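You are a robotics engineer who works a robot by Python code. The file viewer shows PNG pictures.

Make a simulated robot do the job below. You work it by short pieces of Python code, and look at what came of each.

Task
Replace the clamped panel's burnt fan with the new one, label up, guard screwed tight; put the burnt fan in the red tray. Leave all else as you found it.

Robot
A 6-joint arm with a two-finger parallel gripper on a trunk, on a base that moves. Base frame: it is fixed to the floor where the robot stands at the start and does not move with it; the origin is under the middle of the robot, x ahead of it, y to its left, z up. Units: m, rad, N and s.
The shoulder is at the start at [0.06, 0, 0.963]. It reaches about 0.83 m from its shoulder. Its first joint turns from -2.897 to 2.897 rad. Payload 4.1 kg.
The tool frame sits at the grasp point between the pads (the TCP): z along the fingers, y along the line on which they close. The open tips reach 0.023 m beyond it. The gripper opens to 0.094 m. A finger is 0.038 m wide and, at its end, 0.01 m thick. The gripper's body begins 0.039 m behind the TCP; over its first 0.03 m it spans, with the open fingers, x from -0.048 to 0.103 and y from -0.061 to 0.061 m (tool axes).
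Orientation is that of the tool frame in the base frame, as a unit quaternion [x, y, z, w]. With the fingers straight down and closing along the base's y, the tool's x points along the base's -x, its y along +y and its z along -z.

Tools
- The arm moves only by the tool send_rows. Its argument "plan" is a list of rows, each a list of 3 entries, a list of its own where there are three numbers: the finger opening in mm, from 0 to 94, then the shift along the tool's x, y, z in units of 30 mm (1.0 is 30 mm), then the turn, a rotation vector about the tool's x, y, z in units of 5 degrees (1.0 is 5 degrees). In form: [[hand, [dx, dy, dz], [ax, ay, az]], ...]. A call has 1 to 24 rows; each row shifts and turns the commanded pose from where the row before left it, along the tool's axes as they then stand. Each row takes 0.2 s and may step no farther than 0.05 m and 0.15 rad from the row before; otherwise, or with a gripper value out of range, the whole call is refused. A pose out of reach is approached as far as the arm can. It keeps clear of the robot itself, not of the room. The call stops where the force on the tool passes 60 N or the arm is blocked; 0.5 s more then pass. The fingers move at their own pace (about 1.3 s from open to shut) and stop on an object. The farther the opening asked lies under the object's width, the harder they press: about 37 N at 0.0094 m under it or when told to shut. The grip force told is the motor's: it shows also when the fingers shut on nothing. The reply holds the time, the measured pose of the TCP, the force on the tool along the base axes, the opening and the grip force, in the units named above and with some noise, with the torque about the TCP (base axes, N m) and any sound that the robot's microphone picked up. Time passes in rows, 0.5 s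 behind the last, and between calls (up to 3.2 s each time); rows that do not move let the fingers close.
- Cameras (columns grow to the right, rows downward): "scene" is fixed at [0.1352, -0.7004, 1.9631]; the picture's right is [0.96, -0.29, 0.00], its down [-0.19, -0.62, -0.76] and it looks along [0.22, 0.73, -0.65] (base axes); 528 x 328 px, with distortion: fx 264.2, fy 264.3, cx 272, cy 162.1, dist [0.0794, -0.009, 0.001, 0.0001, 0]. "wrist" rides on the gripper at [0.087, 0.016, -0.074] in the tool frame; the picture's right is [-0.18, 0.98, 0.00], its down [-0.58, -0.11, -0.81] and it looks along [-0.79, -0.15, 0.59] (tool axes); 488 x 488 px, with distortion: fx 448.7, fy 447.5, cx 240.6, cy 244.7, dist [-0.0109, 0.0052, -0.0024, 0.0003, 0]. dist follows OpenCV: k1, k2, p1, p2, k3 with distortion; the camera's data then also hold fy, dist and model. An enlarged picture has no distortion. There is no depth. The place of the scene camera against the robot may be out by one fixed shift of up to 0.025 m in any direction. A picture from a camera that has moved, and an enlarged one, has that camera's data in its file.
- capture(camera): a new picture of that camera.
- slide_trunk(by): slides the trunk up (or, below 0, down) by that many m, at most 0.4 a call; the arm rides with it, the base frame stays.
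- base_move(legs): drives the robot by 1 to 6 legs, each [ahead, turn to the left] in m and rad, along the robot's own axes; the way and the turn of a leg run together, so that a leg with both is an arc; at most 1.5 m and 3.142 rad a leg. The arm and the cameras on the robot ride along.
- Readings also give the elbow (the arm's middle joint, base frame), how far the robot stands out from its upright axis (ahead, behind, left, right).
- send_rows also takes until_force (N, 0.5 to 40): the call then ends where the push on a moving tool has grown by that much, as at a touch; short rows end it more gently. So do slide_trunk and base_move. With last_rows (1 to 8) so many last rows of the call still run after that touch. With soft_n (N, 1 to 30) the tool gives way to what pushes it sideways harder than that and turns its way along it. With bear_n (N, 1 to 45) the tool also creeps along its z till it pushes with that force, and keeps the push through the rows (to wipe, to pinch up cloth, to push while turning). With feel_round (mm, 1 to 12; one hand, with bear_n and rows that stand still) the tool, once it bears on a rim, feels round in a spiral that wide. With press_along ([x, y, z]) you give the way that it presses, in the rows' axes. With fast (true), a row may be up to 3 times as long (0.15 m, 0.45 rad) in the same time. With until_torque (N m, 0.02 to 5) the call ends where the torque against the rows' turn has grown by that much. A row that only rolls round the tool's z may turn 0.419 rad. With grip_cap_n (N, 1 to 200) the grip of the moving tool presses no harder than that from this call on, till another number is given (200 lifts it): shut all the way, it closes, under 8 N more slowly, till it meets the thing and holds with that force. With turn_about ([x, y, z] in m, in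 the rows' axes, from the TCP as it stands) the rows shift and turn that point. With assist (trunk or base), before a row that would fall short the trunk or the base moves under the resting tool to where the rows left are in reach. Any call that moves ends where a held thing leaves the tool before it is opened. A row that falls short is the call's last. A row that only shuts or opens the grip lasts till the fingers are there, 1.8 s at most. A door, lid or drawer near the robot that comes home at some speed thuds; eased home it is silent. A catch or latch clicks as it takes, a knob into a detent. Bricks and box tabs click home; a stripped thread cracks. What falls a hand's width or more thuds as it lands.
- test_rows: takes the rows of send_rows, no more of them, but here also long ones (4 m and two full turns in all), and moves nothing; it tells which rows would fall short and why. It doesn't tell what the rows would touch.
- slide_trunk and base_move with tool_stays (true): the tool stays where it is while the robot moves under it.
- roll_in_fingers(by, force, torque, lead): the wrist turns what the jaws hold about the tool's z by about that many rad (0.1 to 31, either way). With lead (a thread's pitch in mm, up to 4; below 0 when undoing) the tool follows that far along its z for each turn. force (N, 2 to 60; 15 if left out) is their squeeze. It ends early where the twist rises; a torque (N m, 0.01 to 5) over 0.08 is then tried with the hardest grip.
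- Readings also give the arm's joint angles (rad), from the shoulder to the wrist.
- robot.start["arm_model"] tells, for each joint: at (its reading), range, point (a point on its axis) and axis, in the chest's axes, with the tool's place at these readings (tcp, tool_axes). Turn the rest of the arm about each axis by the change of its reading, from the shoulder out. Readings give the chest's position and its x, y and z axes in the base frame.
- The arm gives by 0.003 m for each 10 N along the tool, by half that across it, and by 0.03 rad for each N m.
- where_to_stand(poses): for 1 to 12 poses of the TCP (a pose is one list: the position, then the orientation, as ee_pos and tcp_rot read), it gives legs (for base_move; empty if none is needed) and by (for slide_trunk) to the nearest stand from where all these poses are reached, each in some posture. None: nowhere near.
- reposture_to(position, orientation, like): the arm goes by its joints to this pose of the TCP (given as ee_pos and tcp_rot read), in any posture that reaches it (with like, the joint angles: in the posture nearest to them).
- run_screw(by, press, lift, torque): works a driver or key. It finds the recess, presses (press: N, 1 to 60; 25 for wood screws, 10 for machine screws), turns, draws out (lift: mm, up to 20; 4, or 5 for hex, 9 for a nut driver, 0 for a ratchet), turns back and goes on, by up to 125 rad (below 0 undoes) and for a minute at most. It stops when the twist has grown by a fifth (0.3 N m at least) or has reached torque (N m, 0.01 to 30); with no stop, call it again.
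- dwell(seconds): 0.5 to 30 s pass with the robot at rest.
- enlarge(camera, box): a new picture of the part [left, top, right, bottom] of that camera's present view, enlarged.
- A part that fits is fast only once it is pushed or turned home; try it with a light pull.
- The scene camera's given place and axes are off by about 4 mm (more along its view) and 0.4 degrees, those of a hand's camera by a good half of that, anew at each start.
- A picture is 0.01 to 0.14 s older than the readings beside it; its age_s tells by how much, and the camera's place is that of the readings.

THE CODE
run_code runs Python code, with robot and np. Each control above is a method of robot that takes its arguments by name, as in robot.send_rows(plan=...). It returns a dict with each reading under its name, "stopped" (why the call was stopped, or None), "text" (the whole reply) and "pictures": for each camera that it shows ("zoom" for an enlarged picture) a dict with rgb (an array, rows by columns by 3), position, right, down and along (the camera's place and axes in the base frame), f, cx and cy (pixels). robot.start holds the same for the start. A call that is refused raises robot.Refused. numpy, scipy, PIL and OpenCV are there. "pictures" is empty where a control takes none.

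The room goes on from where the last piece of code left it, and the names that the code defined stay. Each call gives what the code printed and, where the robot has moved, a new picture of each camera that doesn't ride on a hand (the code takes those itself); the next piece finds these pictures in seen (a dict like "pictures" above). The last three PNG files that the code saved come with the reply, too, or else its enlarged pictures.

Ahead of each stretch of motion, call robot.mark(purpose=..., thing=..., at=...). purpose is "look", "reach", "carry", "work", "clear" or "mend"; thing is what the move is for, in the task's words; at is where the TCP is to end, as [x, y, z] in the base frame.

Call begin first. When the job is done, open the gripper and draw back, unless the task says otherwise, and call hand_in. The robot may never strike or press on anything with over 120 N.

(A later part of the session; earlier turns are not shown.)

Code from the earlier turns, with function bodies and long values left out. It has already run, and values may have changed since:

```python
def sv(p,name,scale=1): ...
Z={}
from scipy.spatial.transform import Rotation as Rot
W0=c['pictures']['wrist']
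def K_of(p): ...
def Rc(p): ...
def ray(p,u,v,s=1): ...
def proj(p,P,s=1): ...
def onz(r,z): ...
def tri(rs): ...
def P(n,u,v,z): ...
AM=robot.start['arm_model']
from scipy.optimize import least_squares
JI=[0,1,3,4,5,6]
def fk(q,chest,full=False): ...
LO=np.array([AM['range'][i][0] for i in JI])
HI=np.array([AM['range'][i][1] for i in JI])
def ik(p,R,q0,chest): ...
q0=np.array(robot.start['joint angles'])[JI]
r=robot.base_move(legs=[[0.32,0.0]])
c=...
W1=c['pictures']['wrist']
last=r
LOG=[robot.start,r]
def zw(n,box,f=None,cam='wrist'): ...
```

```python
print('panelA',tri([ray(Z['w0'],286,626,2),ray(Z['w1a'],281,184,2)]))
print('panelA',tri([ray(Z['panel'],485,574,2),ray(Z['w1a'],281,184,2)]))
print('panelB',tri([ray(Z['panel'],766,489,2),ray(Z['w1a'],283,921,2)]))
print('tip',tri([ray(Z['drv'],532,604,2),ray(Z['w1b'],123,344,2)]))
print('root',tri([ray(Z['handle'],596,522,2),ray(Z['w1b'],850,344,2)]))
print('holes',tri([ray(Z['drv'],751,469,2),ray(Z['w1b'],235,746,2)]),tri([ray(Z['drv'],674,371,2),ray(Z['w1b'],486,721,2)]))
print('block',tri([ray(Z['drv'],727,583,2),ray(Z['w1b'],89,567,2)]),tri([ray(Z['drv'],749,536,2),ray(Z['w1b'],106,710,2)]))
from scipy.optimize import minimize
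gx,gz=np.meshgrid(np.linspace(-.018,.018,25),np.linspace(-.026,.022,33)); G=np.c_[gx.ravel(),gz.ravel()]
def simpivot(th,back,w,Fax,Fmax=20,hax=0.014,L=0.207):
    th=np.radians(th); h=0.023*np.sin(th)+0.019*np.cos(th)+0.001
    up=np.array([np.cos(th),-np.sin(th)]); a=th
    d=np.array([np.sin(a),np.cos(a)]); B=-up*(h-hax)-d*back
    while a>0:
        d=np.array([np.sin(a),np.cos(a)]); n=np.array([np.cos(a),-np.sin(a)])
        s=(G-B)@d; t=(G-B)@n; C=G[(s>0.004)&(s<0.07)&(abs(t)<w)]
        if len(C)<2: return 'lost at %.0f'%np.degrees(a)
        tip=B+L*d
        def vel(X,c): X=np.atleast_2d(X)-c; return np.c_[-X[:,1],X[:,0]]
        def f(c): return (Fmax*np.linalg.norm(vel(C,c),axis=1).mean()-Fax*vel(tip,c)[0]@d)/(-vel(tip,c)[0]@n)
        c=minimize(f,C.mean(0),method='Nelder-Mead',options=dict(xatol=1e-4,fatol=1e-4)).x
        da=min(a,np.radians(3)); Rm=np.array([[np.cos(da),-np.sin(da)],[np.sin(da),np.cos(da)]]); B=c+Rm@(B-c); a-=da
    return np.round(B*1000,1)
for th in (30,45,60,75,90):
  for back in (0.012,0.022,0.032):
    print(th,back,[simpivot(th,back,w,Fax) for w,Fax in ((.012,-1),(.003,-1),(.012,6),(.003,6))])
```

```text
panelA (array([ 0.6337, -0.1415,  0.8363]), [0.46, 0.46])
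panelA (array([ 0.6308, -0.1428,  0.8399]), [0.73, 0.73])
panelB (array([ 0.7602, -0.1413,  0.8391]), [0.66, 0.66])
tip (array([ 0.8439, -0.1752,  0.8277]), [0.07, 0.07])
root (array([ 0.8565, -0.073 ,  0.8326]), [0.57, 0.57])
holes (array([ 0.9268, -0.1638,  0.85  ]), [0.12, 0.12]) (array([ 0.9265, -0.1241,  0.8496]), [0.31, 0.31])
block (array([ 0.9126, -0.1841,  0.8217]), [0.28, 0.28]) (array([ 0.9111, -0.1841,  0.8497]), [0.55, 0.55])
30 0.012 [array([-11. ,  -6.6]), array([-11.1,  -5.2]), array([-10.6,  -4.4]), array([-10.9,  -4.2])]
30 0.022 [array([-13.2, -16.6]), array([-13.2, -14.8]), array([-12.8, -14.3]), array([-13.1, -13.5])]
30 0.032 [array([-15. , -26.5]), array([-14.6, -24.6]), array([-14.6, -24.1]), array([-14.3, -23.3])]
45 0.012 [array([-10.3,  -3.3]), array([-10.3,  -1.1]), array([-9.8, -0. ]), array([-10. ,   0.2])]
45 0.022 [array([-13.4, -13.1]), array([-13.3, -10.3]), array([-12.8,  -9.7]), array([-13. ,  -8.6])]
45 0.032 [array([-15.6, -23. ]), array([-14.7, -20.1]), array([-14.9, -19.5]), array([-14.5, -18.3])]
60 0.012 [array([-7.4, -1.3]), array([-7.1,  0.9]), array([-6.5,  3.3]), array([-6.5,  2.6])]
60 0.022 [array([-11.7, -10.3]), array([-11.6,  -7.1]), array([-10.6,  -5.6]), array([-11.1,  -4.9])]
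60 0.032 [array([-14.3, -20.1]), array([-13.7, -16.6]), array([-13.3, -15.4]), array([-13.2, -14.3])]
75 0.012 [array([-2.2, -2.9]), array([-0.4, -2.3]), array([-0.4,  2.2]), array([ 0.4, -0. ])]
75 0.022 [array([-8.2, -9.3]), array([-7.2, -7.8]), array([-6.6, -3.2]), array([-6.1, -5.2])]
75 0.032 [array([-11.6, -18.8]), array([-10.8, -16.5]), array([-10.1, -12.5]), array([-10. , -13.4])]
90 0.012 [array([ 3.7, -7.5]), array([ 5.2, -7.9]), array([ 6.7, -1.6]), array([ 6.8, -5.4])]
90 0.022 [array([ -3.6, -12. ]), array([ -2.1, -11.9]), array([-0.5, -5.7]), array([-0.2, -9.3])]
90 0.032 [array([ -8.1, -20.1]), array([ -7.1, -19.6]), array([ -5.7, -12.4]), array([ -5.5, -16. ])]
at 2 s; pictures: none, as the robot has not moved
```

```python
def Rdown(yaw,tilt=0.):
    """yaw (deg): heading in which the hand camera faces (tool -x). tilt (deg): fingers swing toward that heading."""
    return (Rot.from_euler('z',yaw,degrees=True)*Rot.from_quat([0,1,0,0])*Rot.from_euler('y',-tilt,degrees=True)).as_matrix()
def pose(r=None):
    r=r or last; return np.array(r['ee_pos'],float),Rot.from_quat(r['tcp_rot']).as_matrix()
CMD=list(pose()); HAND=[94.]
def rows_for(ps,hand,start=None):
    p,R=start or CMD; rows=[]
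    for i,(p1,R1) in enumerate(ps):
        h=hand[i] if np.ndim(hand) else hand
        rows.append([float(h),(R.T@(p1-p)/0.03).tolist(),(Rot.from_matrix(R.T@R1).as_rotvec()/np.radians(5)).tolist()]); p,R=p1,R1
    return rows
def path(wps,v=0.04,w=0.135,start=None,blend=0.6):
    pts=[tuple(start or CMD)]+[(np.array(p,float),R) for p,R in wps]
    seg=[max(np.linalg.norm(b[0]-a[0])/v,np.linalg.norm(Rot.from_matrix(a[1].T@b[1]).as_rotvec())/w,1e-6) for a,b in zip(pts,pts[1:])]
    T=np.r_[0,np.cumsum(seg)]
    def at(t):
        t=np.clip(t,0,T[-1]); i=min(np.searchsorted(T,t,side='right')-1,len(seg)-1); u=(t-T[i])/seg[i]; a,b=pts[i],pts[i+1]
        return a[0]+(b[0]-a[0])*u, a[1]@Rot.from_rotvec(Rot.from_matrix(a[1].T@b[1]).as_rotvec()*u).as_matrix()
    n=int(np.ceil(T[-1]+1)) if T[-1]>0.6 else 1
    st=np.ones(n); st[0]=st[-1]=.5; ts=np.cumsum(st)/st.sum()*T[-1]
    out=[]
    for t in ts:
        b=min(blend,t,T[-1]-t); out.append((np.mean([at(t+x)[0] for x in np.linspace(-b,b,7)],0),at(t)[1]))
    return out
def brief(r):
    print({k:(np.round(r[k],4).tolist() if k in r else None) for k in ('ee_pos','force','moment','grip_width','gripper_force','joint angles')},'stopped:',r['stopped'])
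    std=('clock','ee_pos','tcp_rot','force:','moment:','grip_width','gripper_force','joint angles','elbow','trunk travel','robot x','stands out','chest ')
    for l in r['text'].split('\n'):
        if not l.startswith(std): print('   >',l)
def took(r,sync=False,quiet=False):
    global last
    last=r; LOG.append(r)
    if sync or r['stopped']: CMD[:]=pose(r)
    if not quiet: brief(r)
    return r
def send(ps,hand=None,quiet=False,sync=False,**kw):
    if hand is None: hand=HAND[0]
    hs=list(hand) if np.ndim(hand) else [hand]*len(ps)
    for i in range(0,len(ps),24):
        r=robot.send_rows(plan=rows_for(ps[i:i+24],hs[i:i+24]),**kw)
        CMD[:]=ps[i:i+24][-1]; HAND[0]=hs[i:i+24][-1]
        p,R=pose(r); err=(p-CMD[0])*1000,np.degrees(Rot.from_matrix(R@CMD[1].T).as_rotvec())
        took(r,sync,quiet)
        if not quiet: print('   err mm',err[0].round(1),'deg',err[1].round(2))
        if r['stopped']: break
    return r
def go(wps,hand=None,v=0.04,w=0.135,blend=0.6,**kw): return send(path(wps,v,w,blend=blend),hand,**kw)
def still(n=1,hand=None,**kw): return send([tuple(CMD)]*n,hand,**kw)
def test(wps): print(robot.test_rows(plan=rows_for([(np.array(p,float),R) for p,R in wps],HAND[0]))['text'])
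robot.mark(purpose='reach',thing='screwdriver',at=[0.868,0.008,0.848])
r=go([([0.665,-0.075,0.985],Rdown(70))])
zw('w2',[60,0,420,360],'a.png')
```

```text
{'ee_pos': [0.6621, -0.0767, 0.9837], 'force': [0.5, 0.1, 0.3], 'moment': [-0.01, -0.02, -0.03], 'grip_width': 0.0939, 'gripper_force': 0.0, 'joint angles': [0.241, -0.171, 0.0, 2.199, -0.007, 1.114, -1.471]} stopped: None
   > joints allow a turn about the tool's z of: [4.363, -1.396]
   err mm [-2.9 -1.7 -1.3] deg [-0.38  0.15  0.21]
at 5 s; pictures: scene, a.png
```

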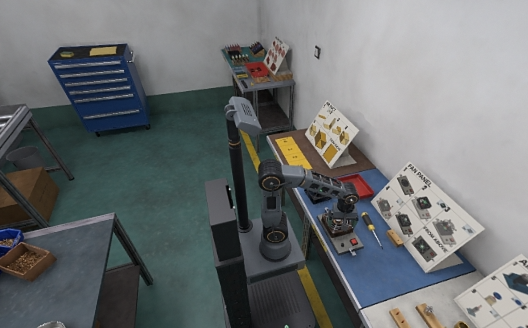

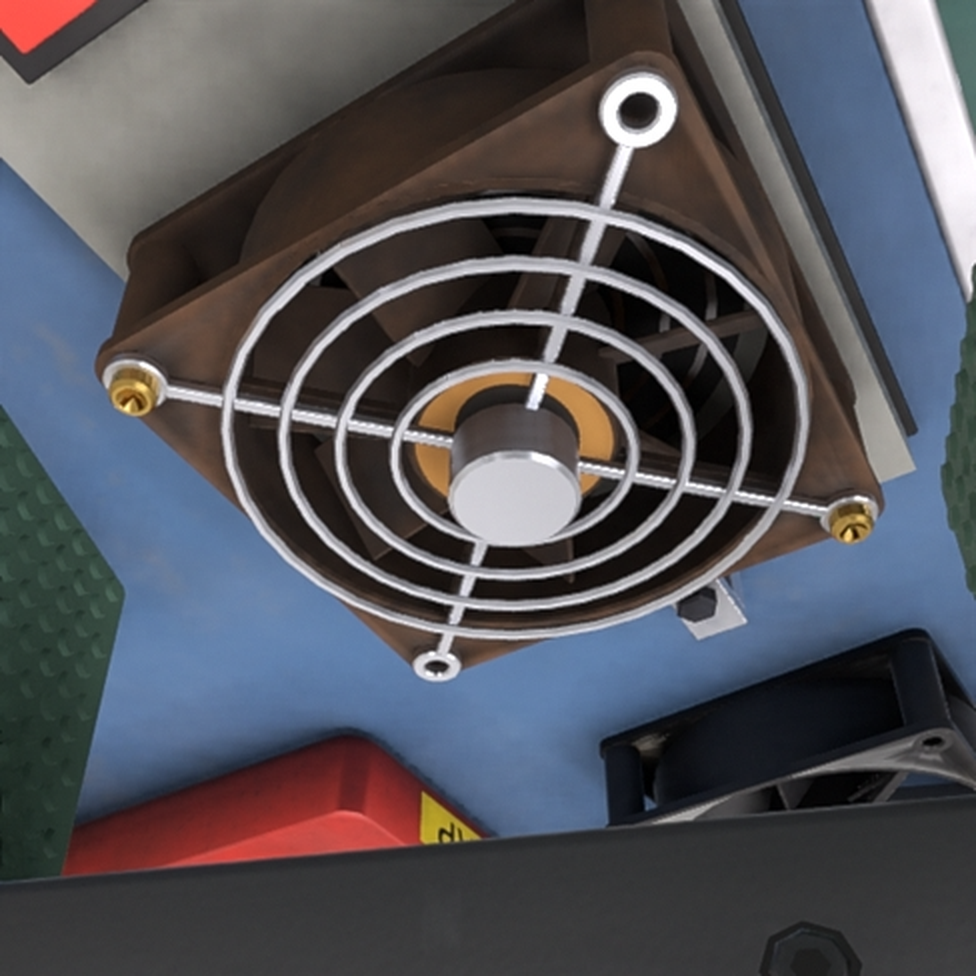

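```python
def zat(n,Pw,half,f=None,cam='wrist'):
    p=robot.capture(camera=cam)['pictures'][cam]
    u,v=proj(p,np.array(Pw,float))[0]; H,Wd=p['rgb'].shape[:2]
    hx=half*(1.6 if cam=='scene' else 1)
    u=np.clip(u,hx,Wd-hx); v=np.clip(v,half,H-half)
    return zw(n,[u-hx,v-half,u+hx,v+half],f,cam)
for nm,a,b in [('eyeA',(640,109),(461,488)),('eyeB',(436,666),(619,99)),('S_far',(133,397),(816,379)),('S_near',(851,529),(286,182)),('knob',(514,500),(550,256))]:
    print(nm,tri([ray(Z['w2'],*a,2),ray(Z['fan'],*b,2)]))
zat('w2far',[0.746,-0.054,0.881],30,'a.png'); zat('w2near',[0.641,0.049,0.881],30,'b.png')
W2=robot.capture(camera='wrist')['pictures']['wrist']; sv(W2,'c.png',2)
print(last['text'])
p,R=pose(); print(R.T@(W2['position']-p), R.T@Rc(W2))
for r_ in LOG:
    C=np.array(r_['chest axes']).T; a,b=fk(np.array(r_['joint angles'])[JI],np.zeros(3)); print(C@a+r_['chest position']-np.array(r_['ee_pos']))
```

```text
eyeA (array([ 0.6501, -0.0449,  0.8604]), [0.28, 0.28])
eyeB (array([0.7456, 0.0467, 0.8826]), [2.66, 2.66])
S_far (array([ 0.7342, -0.0674,  0.9056]), [0.63, 0.63])
S_near (array([0.6459, 0.0558, 0.8746]), [2.59, 2.59])
knob (array([0.7008, 0.0044, 0.8827]), [2.63, 2.63])
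clock: 4.8
ee_pos: [0.6621, -0.0767, 0.9837]
tcp_rot: [-0.575, 0.818, -0.002, -0.003]
force: [0.5, 0.1, 0.3]
moment: [-0.01, -0.02, -0.03]
grip_width: 0.0939
gripper_force: 0.0
joint angles: [0.241, -0.171, 0.0, 2.199, -0.007, 1.114, -1.471]
elbow: [0.3559, 0.0039, 1.2739]
joints allow a turn about the tool's z of: [4.363, -1.396]
trunk travel left (down, up): [-0.393, 0.197]
robot x, y, heading: [0.3102, 0.0006, -0.007]
stands out: [0.416, 0.255, 0.276, 0.268]
chest position: [0.3113, -0.0013, 0.9628]
chest axes: [[1.0, -0.0065, -0.0001], [0.0065, 1.0, 0.0], [0.0001, 0.0, 1.0]]
[ 0.0863  0.0169 -0.0743] [[-0.1825 -0.5825 -0.7921]
 [ 0.9833 -0.1085 -0.1467]
 [-0.0003 -0.8055  0.5926]]
[-0.0002  0.001   0.    ]
[ 0.0002 -0.0015 -0.0017]
[ 0.0005  0.0003 -0.0003]
at 5 s; pictures: a.png, b.png, c.png
```

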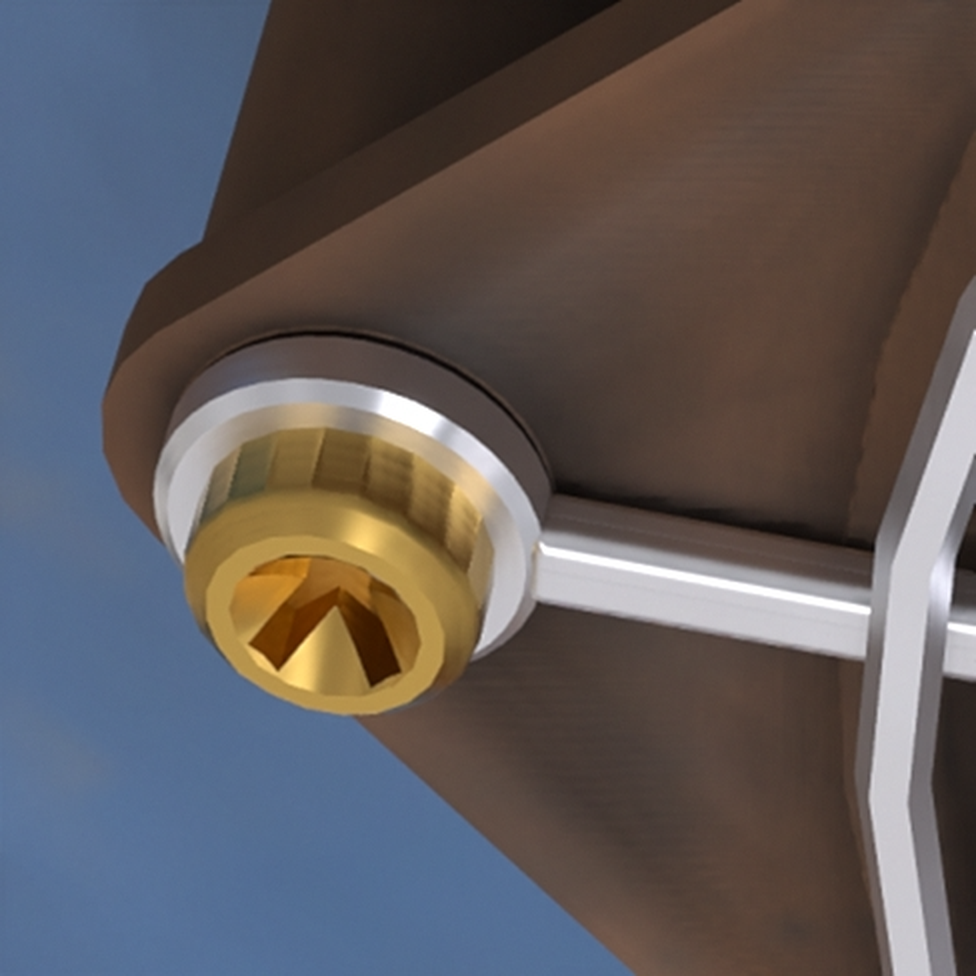

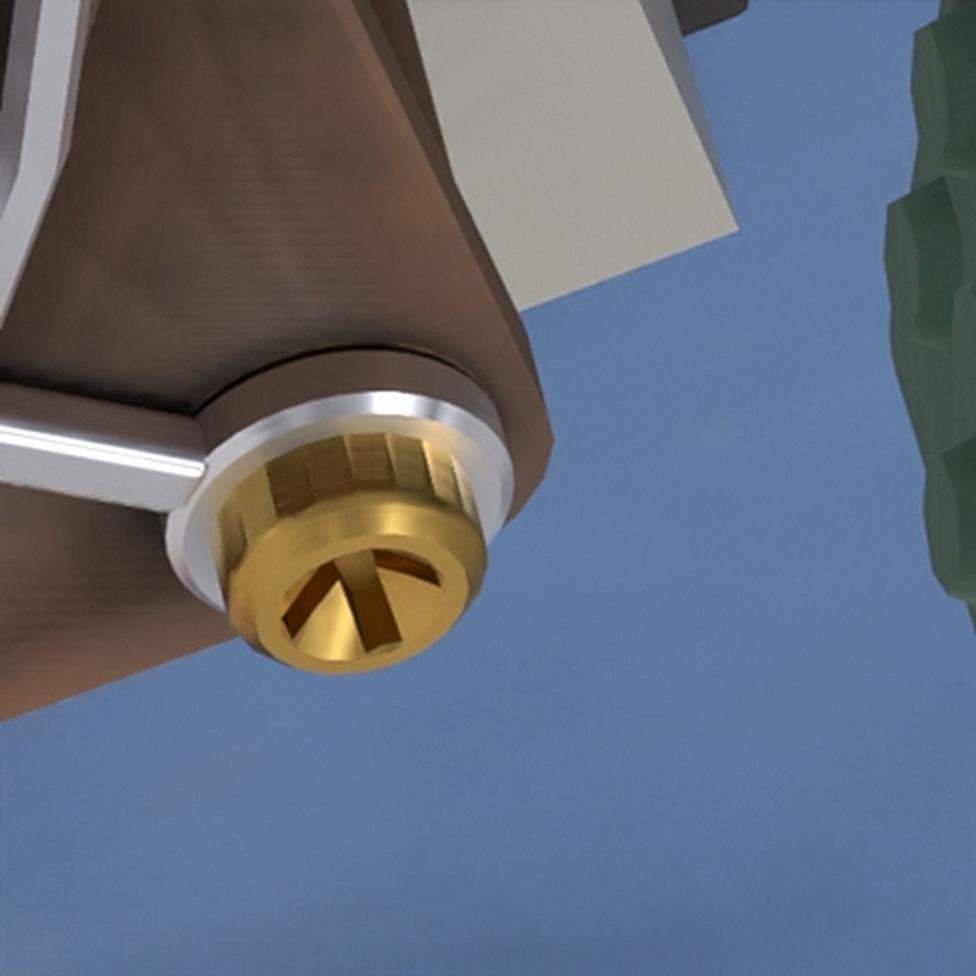

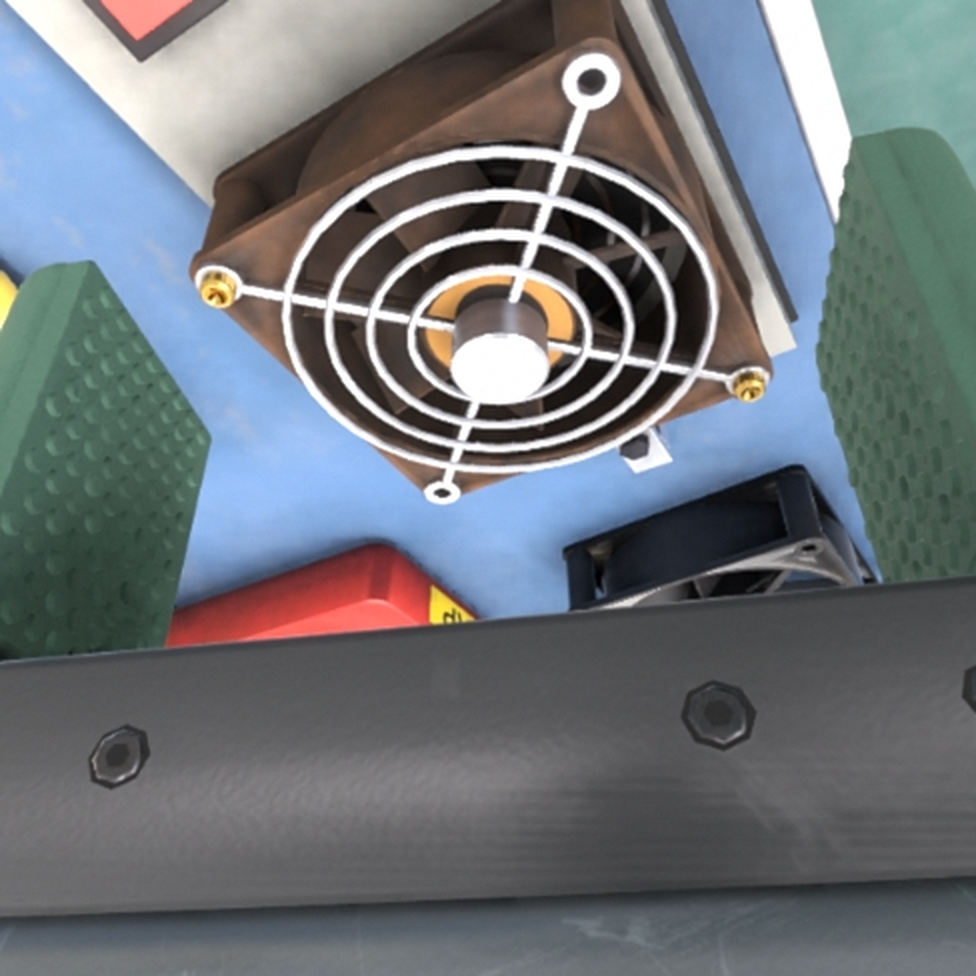

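```python
VW={'w0':0,'w1a':1,'w1b':1,'w2':2,'w2far':2,'w2near':2}
Z['W0']=W0;Z['W1']=W1;Z['W2']=W2; VW.update(W0=0,W1=1,W2=2)
zw('w2a',[0,0,130,130],'b.png'); VW['w2a']=2
def zw(n,box,f=None,cam='wrist'):
    Z[n]=robot.enlarge(camera=cam,box=[float(b) for b in box])['pictures']['zoom']
    if cam=='wrist': VW[n]=len(LOG)-1
    if f: sv(Z[n],f,2)
    return Z[n]
def cw(n,f=None):
    Z[n]=robot.capture(camera='wrist')['pictures']['wrist']; VW[n]=len(LOG)-1
    if f: sv(Z[n],f,2)
    return Z[n]
r=go([([0.848,-0.04,0.94],Rdown(83))],hand=80)
cw('W3','a.png')
zw('hand3',[325,185,405,262],'c.png','scene')
```

```text
{'ee_pos': [0.8473, -0.0413, 0.9387], 'force': [0.3, -0.5, -0.2], 'moment': [-0.05, -0.01, -0.01], 'grip_width': 0.0799, 'gripper_force': 0.1, 'joint angles': [0.077, 0.421, 0.0, 1.614, -0.002, 1.108, -1.536]} stopped: None
   > joints allow a turn about the tool's z of: [4.538, -1.396]
   err mm [-0.7 -1.3 -1.3] deg [-0.08  0.09  0.19]
at 6 s; pictures: scene, b.png, a.png, c.png
```

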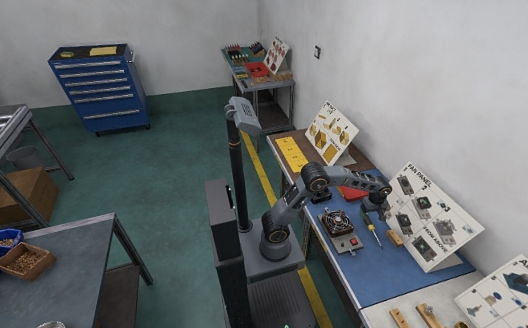

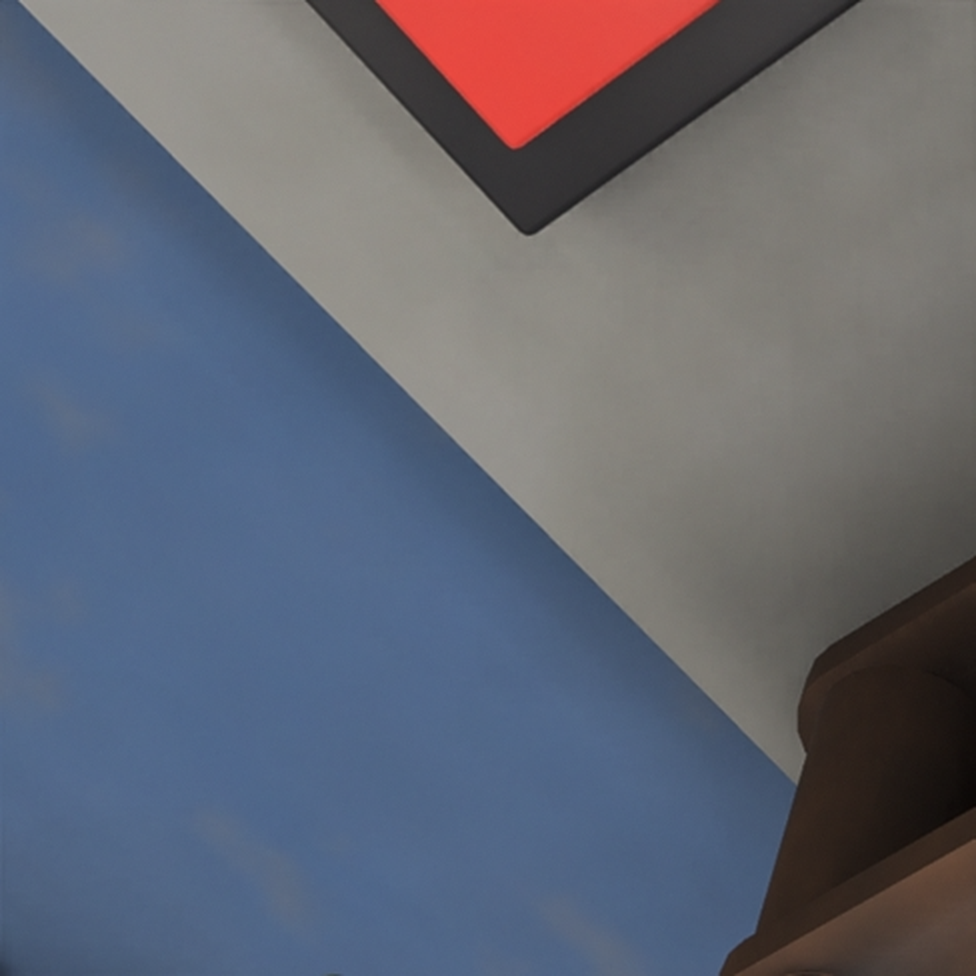

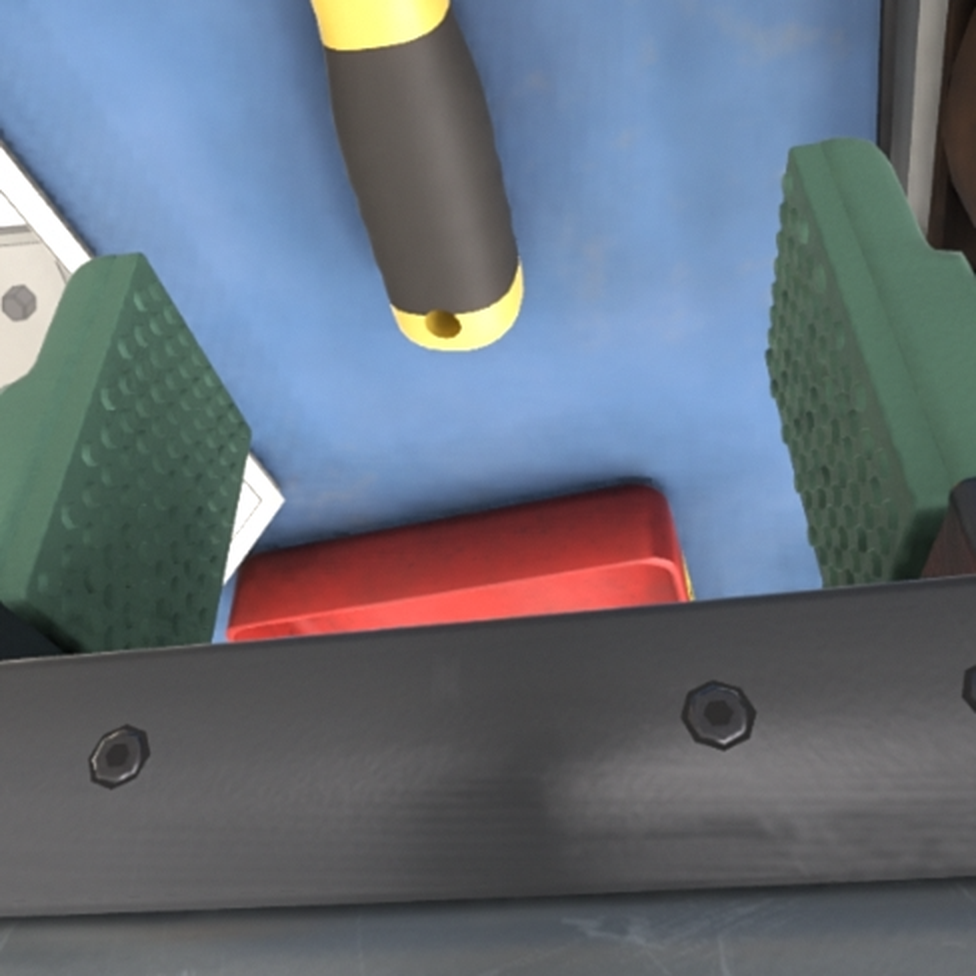

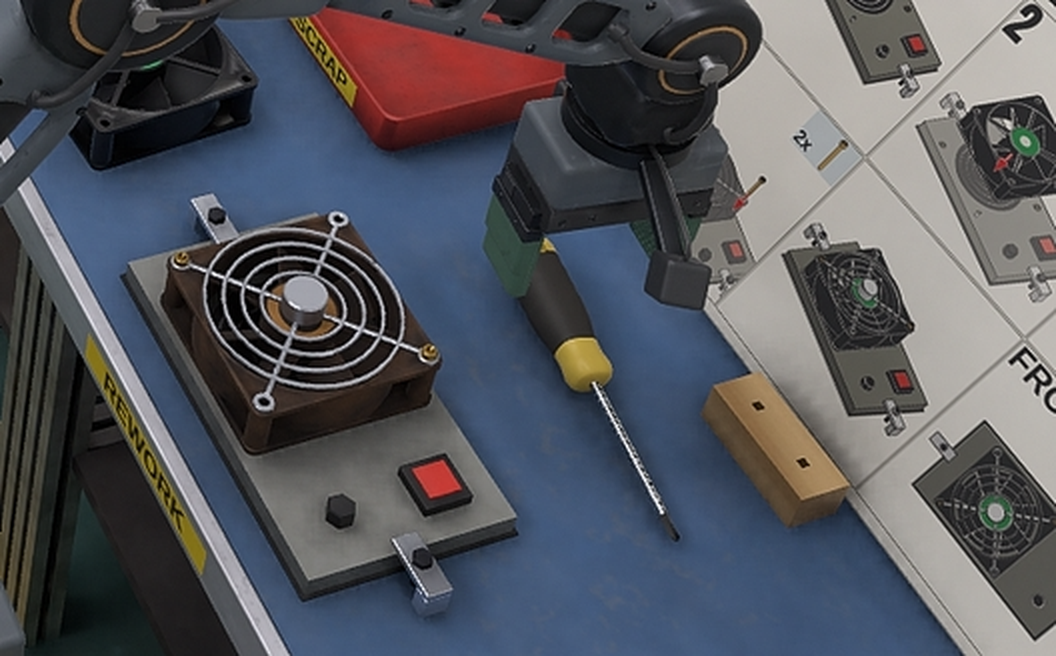

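```python
zw('w3h',[160,80,300,220],'a.png'); zw('w3l',[0,110,160,270],'b.png'); zw('w3r',[340,55,488,203],'c.png')
```

```text
at 6 s; pictures: a.png, b.png, c.png
```

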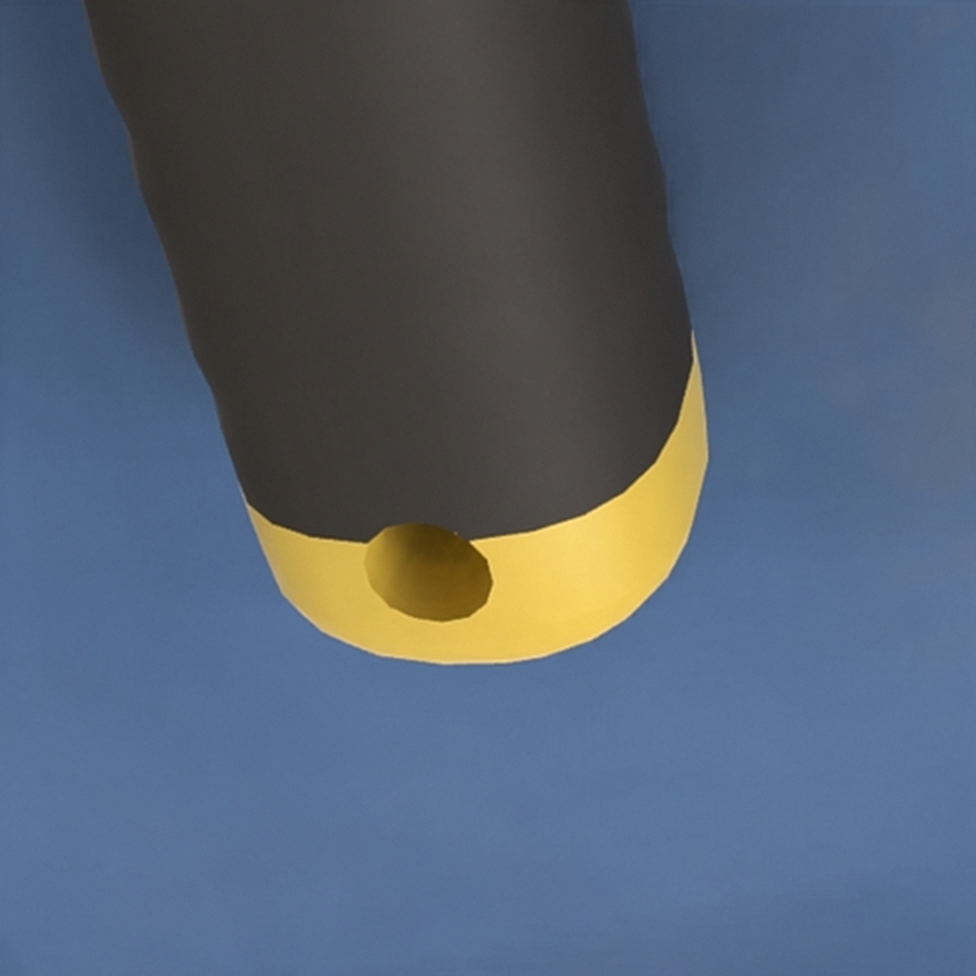

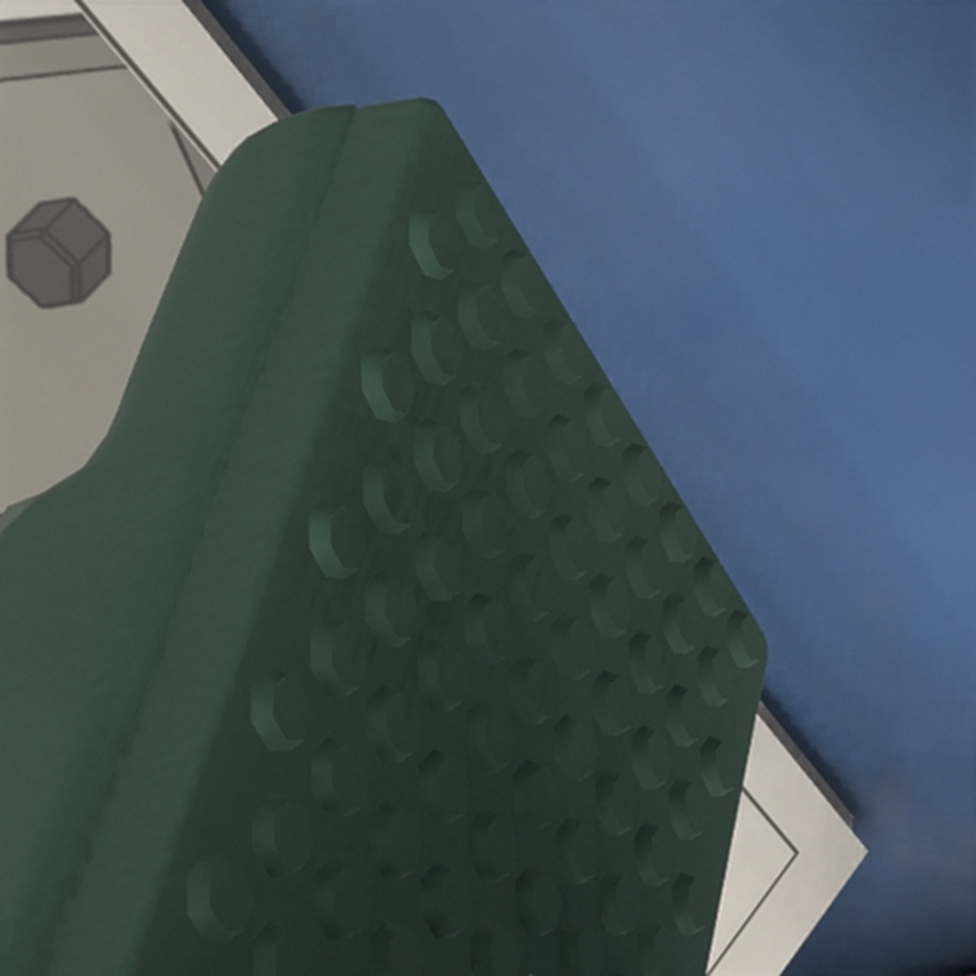

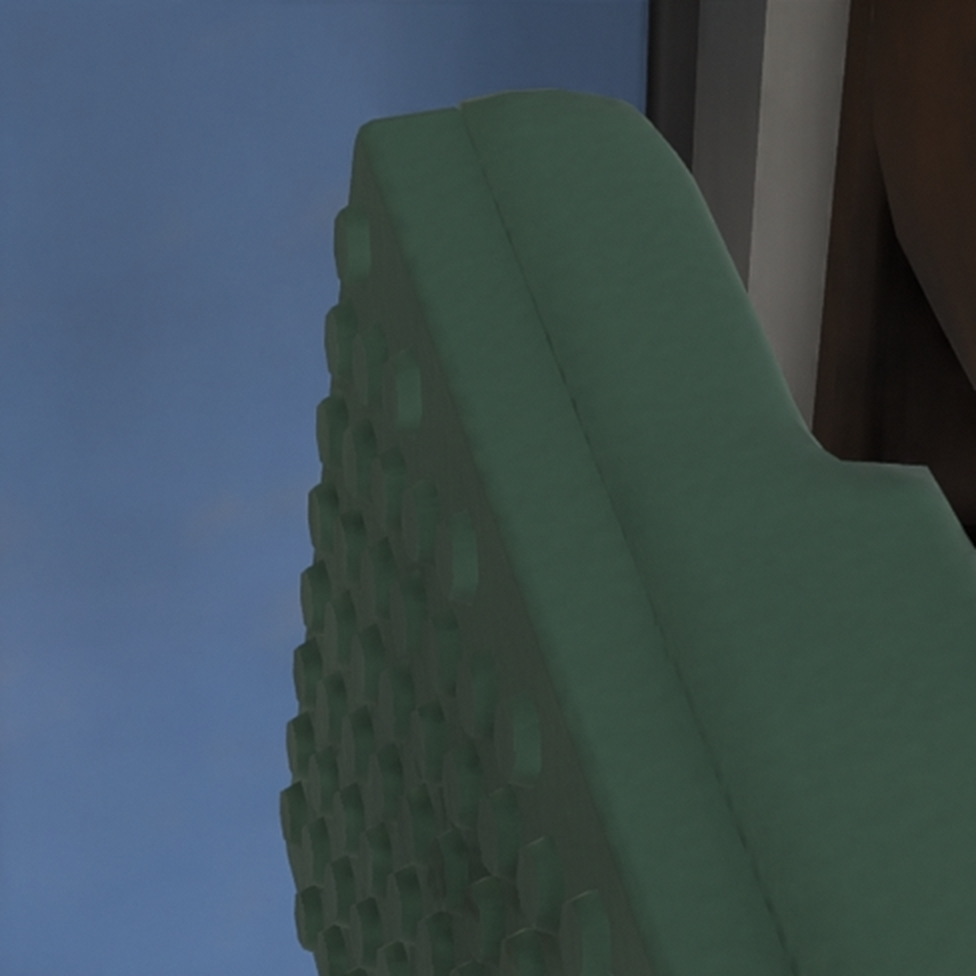

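```python
def orth(M): u,_,vt=np.linalg.svd(M); return u@vt
RCT=orth(np.mean([pose(LOG[VW[n]])[1].T@Rc(Z[n]) for n in ('W0','W1','W2','W3')],0))
for n in ('W0','W1','W2','W3'):
    r_=LOG[VW[n]]; C=np.array(r_['chest axes']).T; a,b=fk(np.array(r_['joint angles'])[JI],np.zeros(3))
    R=orth(Rc(Z[n]))@RCT.T
    print(R.T@(Z[n]['position']-r_['ee_pos']), R.T@(Z[n]['position']-C@a-r_['chest position']), np.degrees(Rot.from_matrix(R.T@pose(r_)[1]).as_rotvec()),np.degrees(Rot.from_matrix(R.T@orth(C@b)).as_rotvec()))
PCT=np.array([0.087,0.016,-0.074])
print(Z['w3h']['along'],Z['W3']['along'])
OBS=[('pA','w0',286,626),('pA','w1a',281,184),('pA','panel',485,574),('pB','panel',766,489),('pB','w1a',283,921),
('pC','w2near',738,231),('pC','fan',173,193),('pD','fan',574,86),
('mA','w0',259,550),('mA','w1a',239,97),('mA','panel',476,604),
('tip','drv',532,604),('tip','w1b',123,344),('root','handle',596,522),('root','w1b',850,344),
('h1','drv',751,469),('h1','w1b',235,746),('h2','drv',674,371),('h2','w1b',486,721),
('bl0','drv',727,583),('bl0','w1b',89,567),('bl1','drv',749,536),('bl1','w1b',106,710),('bl2','drv',596,335),('bl2','w1b',620,657),
('eA','w2',640,109),('eA','fan',461,487),('eB','w2',436,666.5),('eB','fan',619,98),
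('sF','w2far',325,623),('sF','handle',91,417),('sF','fan',816,379),('sN','w2near',362,603),('sN','fan',286,181),
('knob','w2',514,502),('knob','fan',550,256),
('red','w2a',514,152),('red','panel',668,411),('red2','w1a',425,838),('red2','panel',692,452),
('hole','w3h',429,571),('hole','handle',426,104),('card','w3l',867,851),('card','new',931,481),
('n1','w2',933,741),('n1','new',193,446),('tc','W0',312.5,580),('tc','W1',22,130),('tc','edge',520,446)]
FOBS=[((0.019,-1,0.023),'w3l',432,95),((-0.019,-1,0.023),'w3l',770,647),((0.019,1,0.023),'w3r',360,120),((0.019,1,0.023),'w1a',653,304)]
CON=[lambda X:(X['pA'][2]-X['pB'][2])/1e-4,lambda X:(X['pA'][2]-X['pC'][2])/1e-4,lambda X:(X['pA']+X['pD']-X['pB']-X['pC'])/1e-4,
lambda X:(X['eA'][2]-X['eB'][2])/1e-4,lambda X:(X['sF'][2]-X['sN'][2])/1e-4,lambda X:(X['red'][2]-X['red2'][2])/1e-4,
lambda X:((X['eA']+X['eB'])/2-X['knob'])[:2]/1e-4,lambda X:((X['sF']+X['sN'])/2-X['knob'])[:2]/2e-4,
lambda X:(np.linalg.norm(X['eA']-X['eB'])-np.linalg.norm(X['sF']-X['sN']))/1e-4,lambda X:(np.linalg.norm(X['sF']-X['sN'])-0.105*2**.5)/3e-4,
lambda X:(X['h1'][2]-X['h2'][2])/1e-4,lambda X:(X['h1'][2]-X['bl1'][2])/1e-4,lambda X:(X['bl2'][2]-X['bl1'][2])/1e-4,
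lambda X:(X['bl0'][2]-X['tc'][2])/3e-4,lambda X:(X['mA'][2]-X['tc'][2])/5e-4]
CAL=np.zeros(12); VN={}
def fix(p,wrist,cal=None,dn=None):
    cal=CAL if cal is None else cal; q=dict(p); R=orth(Rc(p)); pos=np.array(p['position'],float)
    if wrist:
        Rt=R@RCT.T; pos=pos+Rt@cal[:3]; R=Rt@Rot.from_rotvec(cal[3:6]).as_matrix()@RCT
        if dn is not None: pos=pos+dn
    else: pos=pos+cal[6:9]; R=Rot.from_rotvec(cal[9:12]).as_matrix()@R
    q.update(position=pos,right=R[:,0],down=R[:,1],along=R[:,2]); return q
def cam(n): return fix(Z[n],n in VW,dn=VN.get(VW.get(n)))
def toolof(n): R=orth(Rc(Z[n]))@RCT.T; return Z[n]['position']-R@PCT+VN.get(VW[n],0),R
def camt(n,cal=None):
    cal=CAL if cal is None else cal; q=dict(Z[n]); R=Rot.from_rotvec(cal[3:6]).as_matrix()@RCT
    q.update(position=PCT+cal[:3],right=R[:,0],down=R[:,1],along=R[:,2]); return q
X={}
def BA(show=True):
    global CAL,X
    names=sorted({o[0] for o in OBS}); views=sorted({VW[o[1]] for o in OBS if o[1] in VW})
    x0=[X[n] if n in X else onz(ray(Z[[o for o in OBS if o[0]==n][0][1]],*[o for o in OBS if o[0]==n][0][2:],2),0.85) for n in names]
    pics={o[1] for o in OBS}
    def un(x): return x[:12],dict(zip(views,x[15:15+3*len(views)].reshape(-1,3))),dict(zip(names,x[15+3*len(views):].reshape(-1,3)))
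    def f(x):
        cal,vn,XX=un(x); cs={n:fix(Z[n],n in VW,cal,vn.get(VW.get(n))) for n in pics}
        res=[(proj(cs[n],XX[a],2)[0]-(u,v))/max(1.2,Z[n]['f']/1200) for a,n,u,v in OBS]
        for (a,s,c_),n,u,v in FOBS:
            res.append((proj(camt(n,cal),np.array([a+np.sign(a)*x[12],s*(LOG[VW[n]]['grip_width']/2+0.0004+x[13]),c_+x[14]]),2)[0]-(u,v))/4)
        res+=[cal/np.r_[[.0025]*3,[.004]*3,[.012]*3,[.007]*3],x[12:15]/4e-4,x[15:15+3*len(views)]/5e-4]+[np.atleast_1d(c_(XX)) for c_ in CON]
        return np.concatenate(res)
    s=least_squares(f,np.r_[CAL,np.zeros(3+3*len(views)),np.ravel(x0)],x_scale=1e-3)
    CAL,vn,X=un(s.x); VN.update(vn); sd=np.sqrt(np.diag(np.linalg.inv(s.jac.T@s.jac)))
    print('cost',s.cost,len(s.fun)-len(s.x),'cal',CAL*1000,'sd',sd[:12]*1000,s.x[12:15]*1000); print({k:(v*1000).round(1) for k,v in vn.items()})
    print('bad',[(o[:2],e.round(1)) for o,e in zip(OBS+FOBS,s.fun[:2*len(OBS+FOBS)].reshape(-1,2)) if np.abs(e).max()>2])
    if show:
        for n in names: print(n,X[n],(un(sd)[2][n]*1000).round(1))
BA()
```

```text
[ 0.0873  0.0169 -0.0731] [ 0.0872  0.0159 -0.073 ] [ 0.0477 -0.0152 -0.1023] [ 0.0313  0.0065 -0.1081]
[ 0.0889  0.0141 -0.0727] [ 0.0891  0.0157 -0.0744] [-0.1763 -0.0491  0.0114] [-0.0781 -0.0393 -0.0573]
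[ 0.0863  0.0169 -0.0743] [ 0.0868  0.0174 -0.0746] [ 0.0603  0.0063 -0.0002] [ 0.0745 -0.04   -0.0758]
[ 0.087   0.0174 -0.0741] [ 0.0865  0.0175 -0.0753] [0.0683 0.0581 0.0911] [0.0639 0.0819 0.0021]
[ 0.2375  0.7692 -0.5932] [ 0.2375  0.7692 -0.5932]
cost 16.72565606540723 56 cal [ -1.5403   0.6961   2.4051  -0.4815  -1.4745   1.07     8.4925 -10.8818  -1.1448   9.0598   4.4993   0.8221] sd [0.5322 0.2967 0.6898 1.7603 1.6554 1.4338 3.5056 3.7315 4.6537 2.9528 2.8918 1.9674] [-0.0963  0.6208 -0.0625]
{0: array([ 0. , -0.1,  0.3]), 1: array([0.2, 0.5, 0.3]), 2: array([-0.1, -0.1, -0.3]), 3: array([-0.1, -0.3, -0.2])}
bad []
bl0 [ 0.9172 -0.1831  0.8189] [1.2 0.8 1.3]
bl1 [ 0.9164 -0.1829  0.8467] [1.3 0.8 1.3]
bl2 [ 0.9154 -0.1028  0.8467] [1.2 0.8 1.3]
card [0.9581 0.0949 0.8304] [1.8 2.7 2.5]
eA [ 0.647  -0.0532  0.8762] [0.5 0.6 1. ]
eB [0.7513 0.0528 0.8762] [0.6 0.7 1. ]
h1 [ 0.9322 -0.1628  0.8467] [1.3 0.8 1.3]
h2 [ 0.9317 -0.1227  0.8467] [1.3 0.8 1.3]
hole [0.8711 0.0128 0.8545] [0.9 1.9 2.3]
knob [ 0.6992 -0.0002  0.8896] [0.5 0.6 1. ]
mA [ 0.6327 -0.1438  0.8192] [0.7 0.5 1.2]
n1 [0.6575 0.1864 0.8545] [0.7 1.9 1.7]
pA [ 0.6353 -0.1409  0.8354] [0.7 0.5 1.2]
pB [ 0.7654 -0.1396  0.8354] [0.9 0.6 1.2]
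pC [0.6333 0.0897 0.8354] [0.5 0.9 1.2]
pD [0.7635 0.091  0.8354] [0.7 1.  1.2]
red [ 0.7406 -0.0996  0.8449] [0.9 0.6 1.4]
red2 [ 0.7404 -0.12    0.8449] [1.1 0.6 1.4]
root [ 0.8624 -0.0707  0.8289] [1.4 0.8 1.5]
sF [ 0.7522 -0.0521  0.8808] [0.6 0.6 0.9]
sN [0.6461 0.0519 0.8808] [0.5 0.7 0.9]
tc [ 0.6144 -0.3699  0.8189] [0.9 0.9 1.3]
tip [ 0.8485 -0.1741  0.8245] [1.3 0.7 1.4]
at 6 s; pictures: none, as the robot has not moved
```

```python
ax=X['root']-X['tip']; ax/=np.linalg.norm(ax)
def prof(n,u,v):
    o,d=ray(cam(n),u,v,2); nn=np.cross(ax,d); nn/=np.linalg.norm(nn)
    s,t,k=np.linalg.solve(np.c_[ax,-d,nn],o-X['tip']); return round(s*1000,1),round(k*1000,1)
print([prof('W3',*q) for q in [(311,0),(324,46),(331,105),(345,165),(366,232),(391,308),(404,335)]])
print([prof('W3',*q) for q in [(449,0),(450,12),(477,70),(494,130),(511,205),(523,280),(517,318)]])
print([prof('handle',*q) for q in [(303,148),(320,188),(378,298),(430,385),(472,438),(500,505)]])
print([prof('handle',*q) for q in [(452,80),(478,118),(545,245),(582,320),(597,382),(648,470)]])
print(prof('handle',365,72),prof('W3',465,351))
for s in (0.18,0.19,0.2,0.21): print(s,X['tip']+ax*s)
```

```text
[(np.float64(122.2), np.float64(-10.6)), (np.float64(131.1), np.float64(-10.8)), (np.float64(142.8), np.float64(-13.0)), (np.float64(156.5), np.float64(-14.0)), (np.float64(174.2), np.float64(-14.1)), (np.float64(197.5), np.float64(-13.9)), (np.float64(207.2), np.float64(-12.7))]
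[(np.float64(128.4), np.float64(15.5)), (np.float64(130.6), np.float64(15.2)), (np.float64(143.0), np.float64(18.5)), (np.float64(156.8), np.float64(19.9)), (np.float64(176.1), np.float64(20.9)), (np.float64(198.4), np.float64(20.8)), (np.float64(210.6), np.float64(17.6))]
[(np.float64(202.8), np.float64(17.9)), (np.float64(193.0), np.float64(18.4)), (np.float64(165.6), np.float64(17.9)), (np.float64(143.9), np.float64(16.5)), (np.float64(130.2), np.float64(13.9)), (np.float64(115.0), np.float64(14.9))]
[(np.float64(203.6), np.float64(-14.8)), (np.float64(193.5), np.float64(-15.8)), (np.float64(162.0), np.float64(-15.8)), (np.float64(144.1), np.float64(-15.4)), (np.float64(130.9), np.float64(-12.4)), (np.float64(109.9), np.float64(-13.2))]
(np.float64(213.2), np.float64(-0.1)) (np.float64(218.7), np.float64(2.0))
0.18 [0.8725 0.0041 0.8321]
0.19 [0.8738 0.014  0.8325]
0.2 [0.8751 0.0239 0.8329]
0.21 [0.8765 0.0338 0.8333]
at 6 s; pictures: none, as the robot has not moved
```

```python
CMD[0]=CMD[0]+np.array([-.0008,-.0012,-.0014]); CMD[1]=Rot.from_rotvec(np.radians([-0.12,0.05,0.1])).as_matrix()@CMD[1]
o,d=ray(cam('card1'),336,12,2); ctop=o+d*(0.095-o[1])/d[1]; print('card top',ctop)
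GD=np.array([0.870,0.005,0.8445])
r=go([([0.868,-0.002,0.885],Rdown(83.1)),(GD+[0,0,0.008],Rdown(83.1))],hand=56,v=0.03)
r=go([(GD,Rdown(83.1))],hand=50,v=0.003,until_force=4)
cw('W4','a.png')
r=still(1,hand=0,grip_cap_n=10)
cw('W5','b.png')
```

```text
card top [1.1121 0.095  1.0867]
{'ee_pos': [0.869, 0.0054, 0.853], 'force': [-0.2, 0.2, 0.5], 'moment': [-0.02, -0.03, -0.01], 'grip_width': 0.056, 'gripper_force': 0.1, 'joint angles': [-0.019, 0.604, 0.0, 1.6, -0.003, 0.941, -1.438]} stopped: None
   > joints allow a turn about the tool's z of: [4.363, -1.571]
   err mm [-1.   0.4  0.5] deg [-0.24  0.1   0.09]
{'ee_pos': [0.8691, 0.0052, 0.844], 'force': [0.7, -0.2, -0.7], 'moment': [0.02, 0.01, -0.01], 'grip_width': 0.05, 'gripper_force': 0.1, 'joint angles': [-0.021, 0.616, 0.0, 1.607, -0.003, 0.92, -1.436]} stopped: None
   > joints allow a turn about the tool's z of: [4.363, -1.571]
   err mm [-0.9  0.2 -0.5] deg [-0.24  0.1   0.09]
{'ee_pos': [0.8697, 0.0055, 0.8444], 'force': [-0.1, 0.7, 0.3], 'moment': [0.04, -0.02, -0.01], 'grip_width': 0.0334, 'gripper_force': 10.1, 'joint angles': [-0.021, 0.618, 0.0, 1.604, -0.003, 0.923, -1.436]} stopped: None
   > mean force: [0.04, -0.16, 0.02]
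   > joints allow a turn about the tool's z of: [4.363, -1.571]
   err mm [-0.3  0.5 -0.1] deg [-0.24  0.1   0.25]
at 11 s; pictures: scene, a.png, b.png
```

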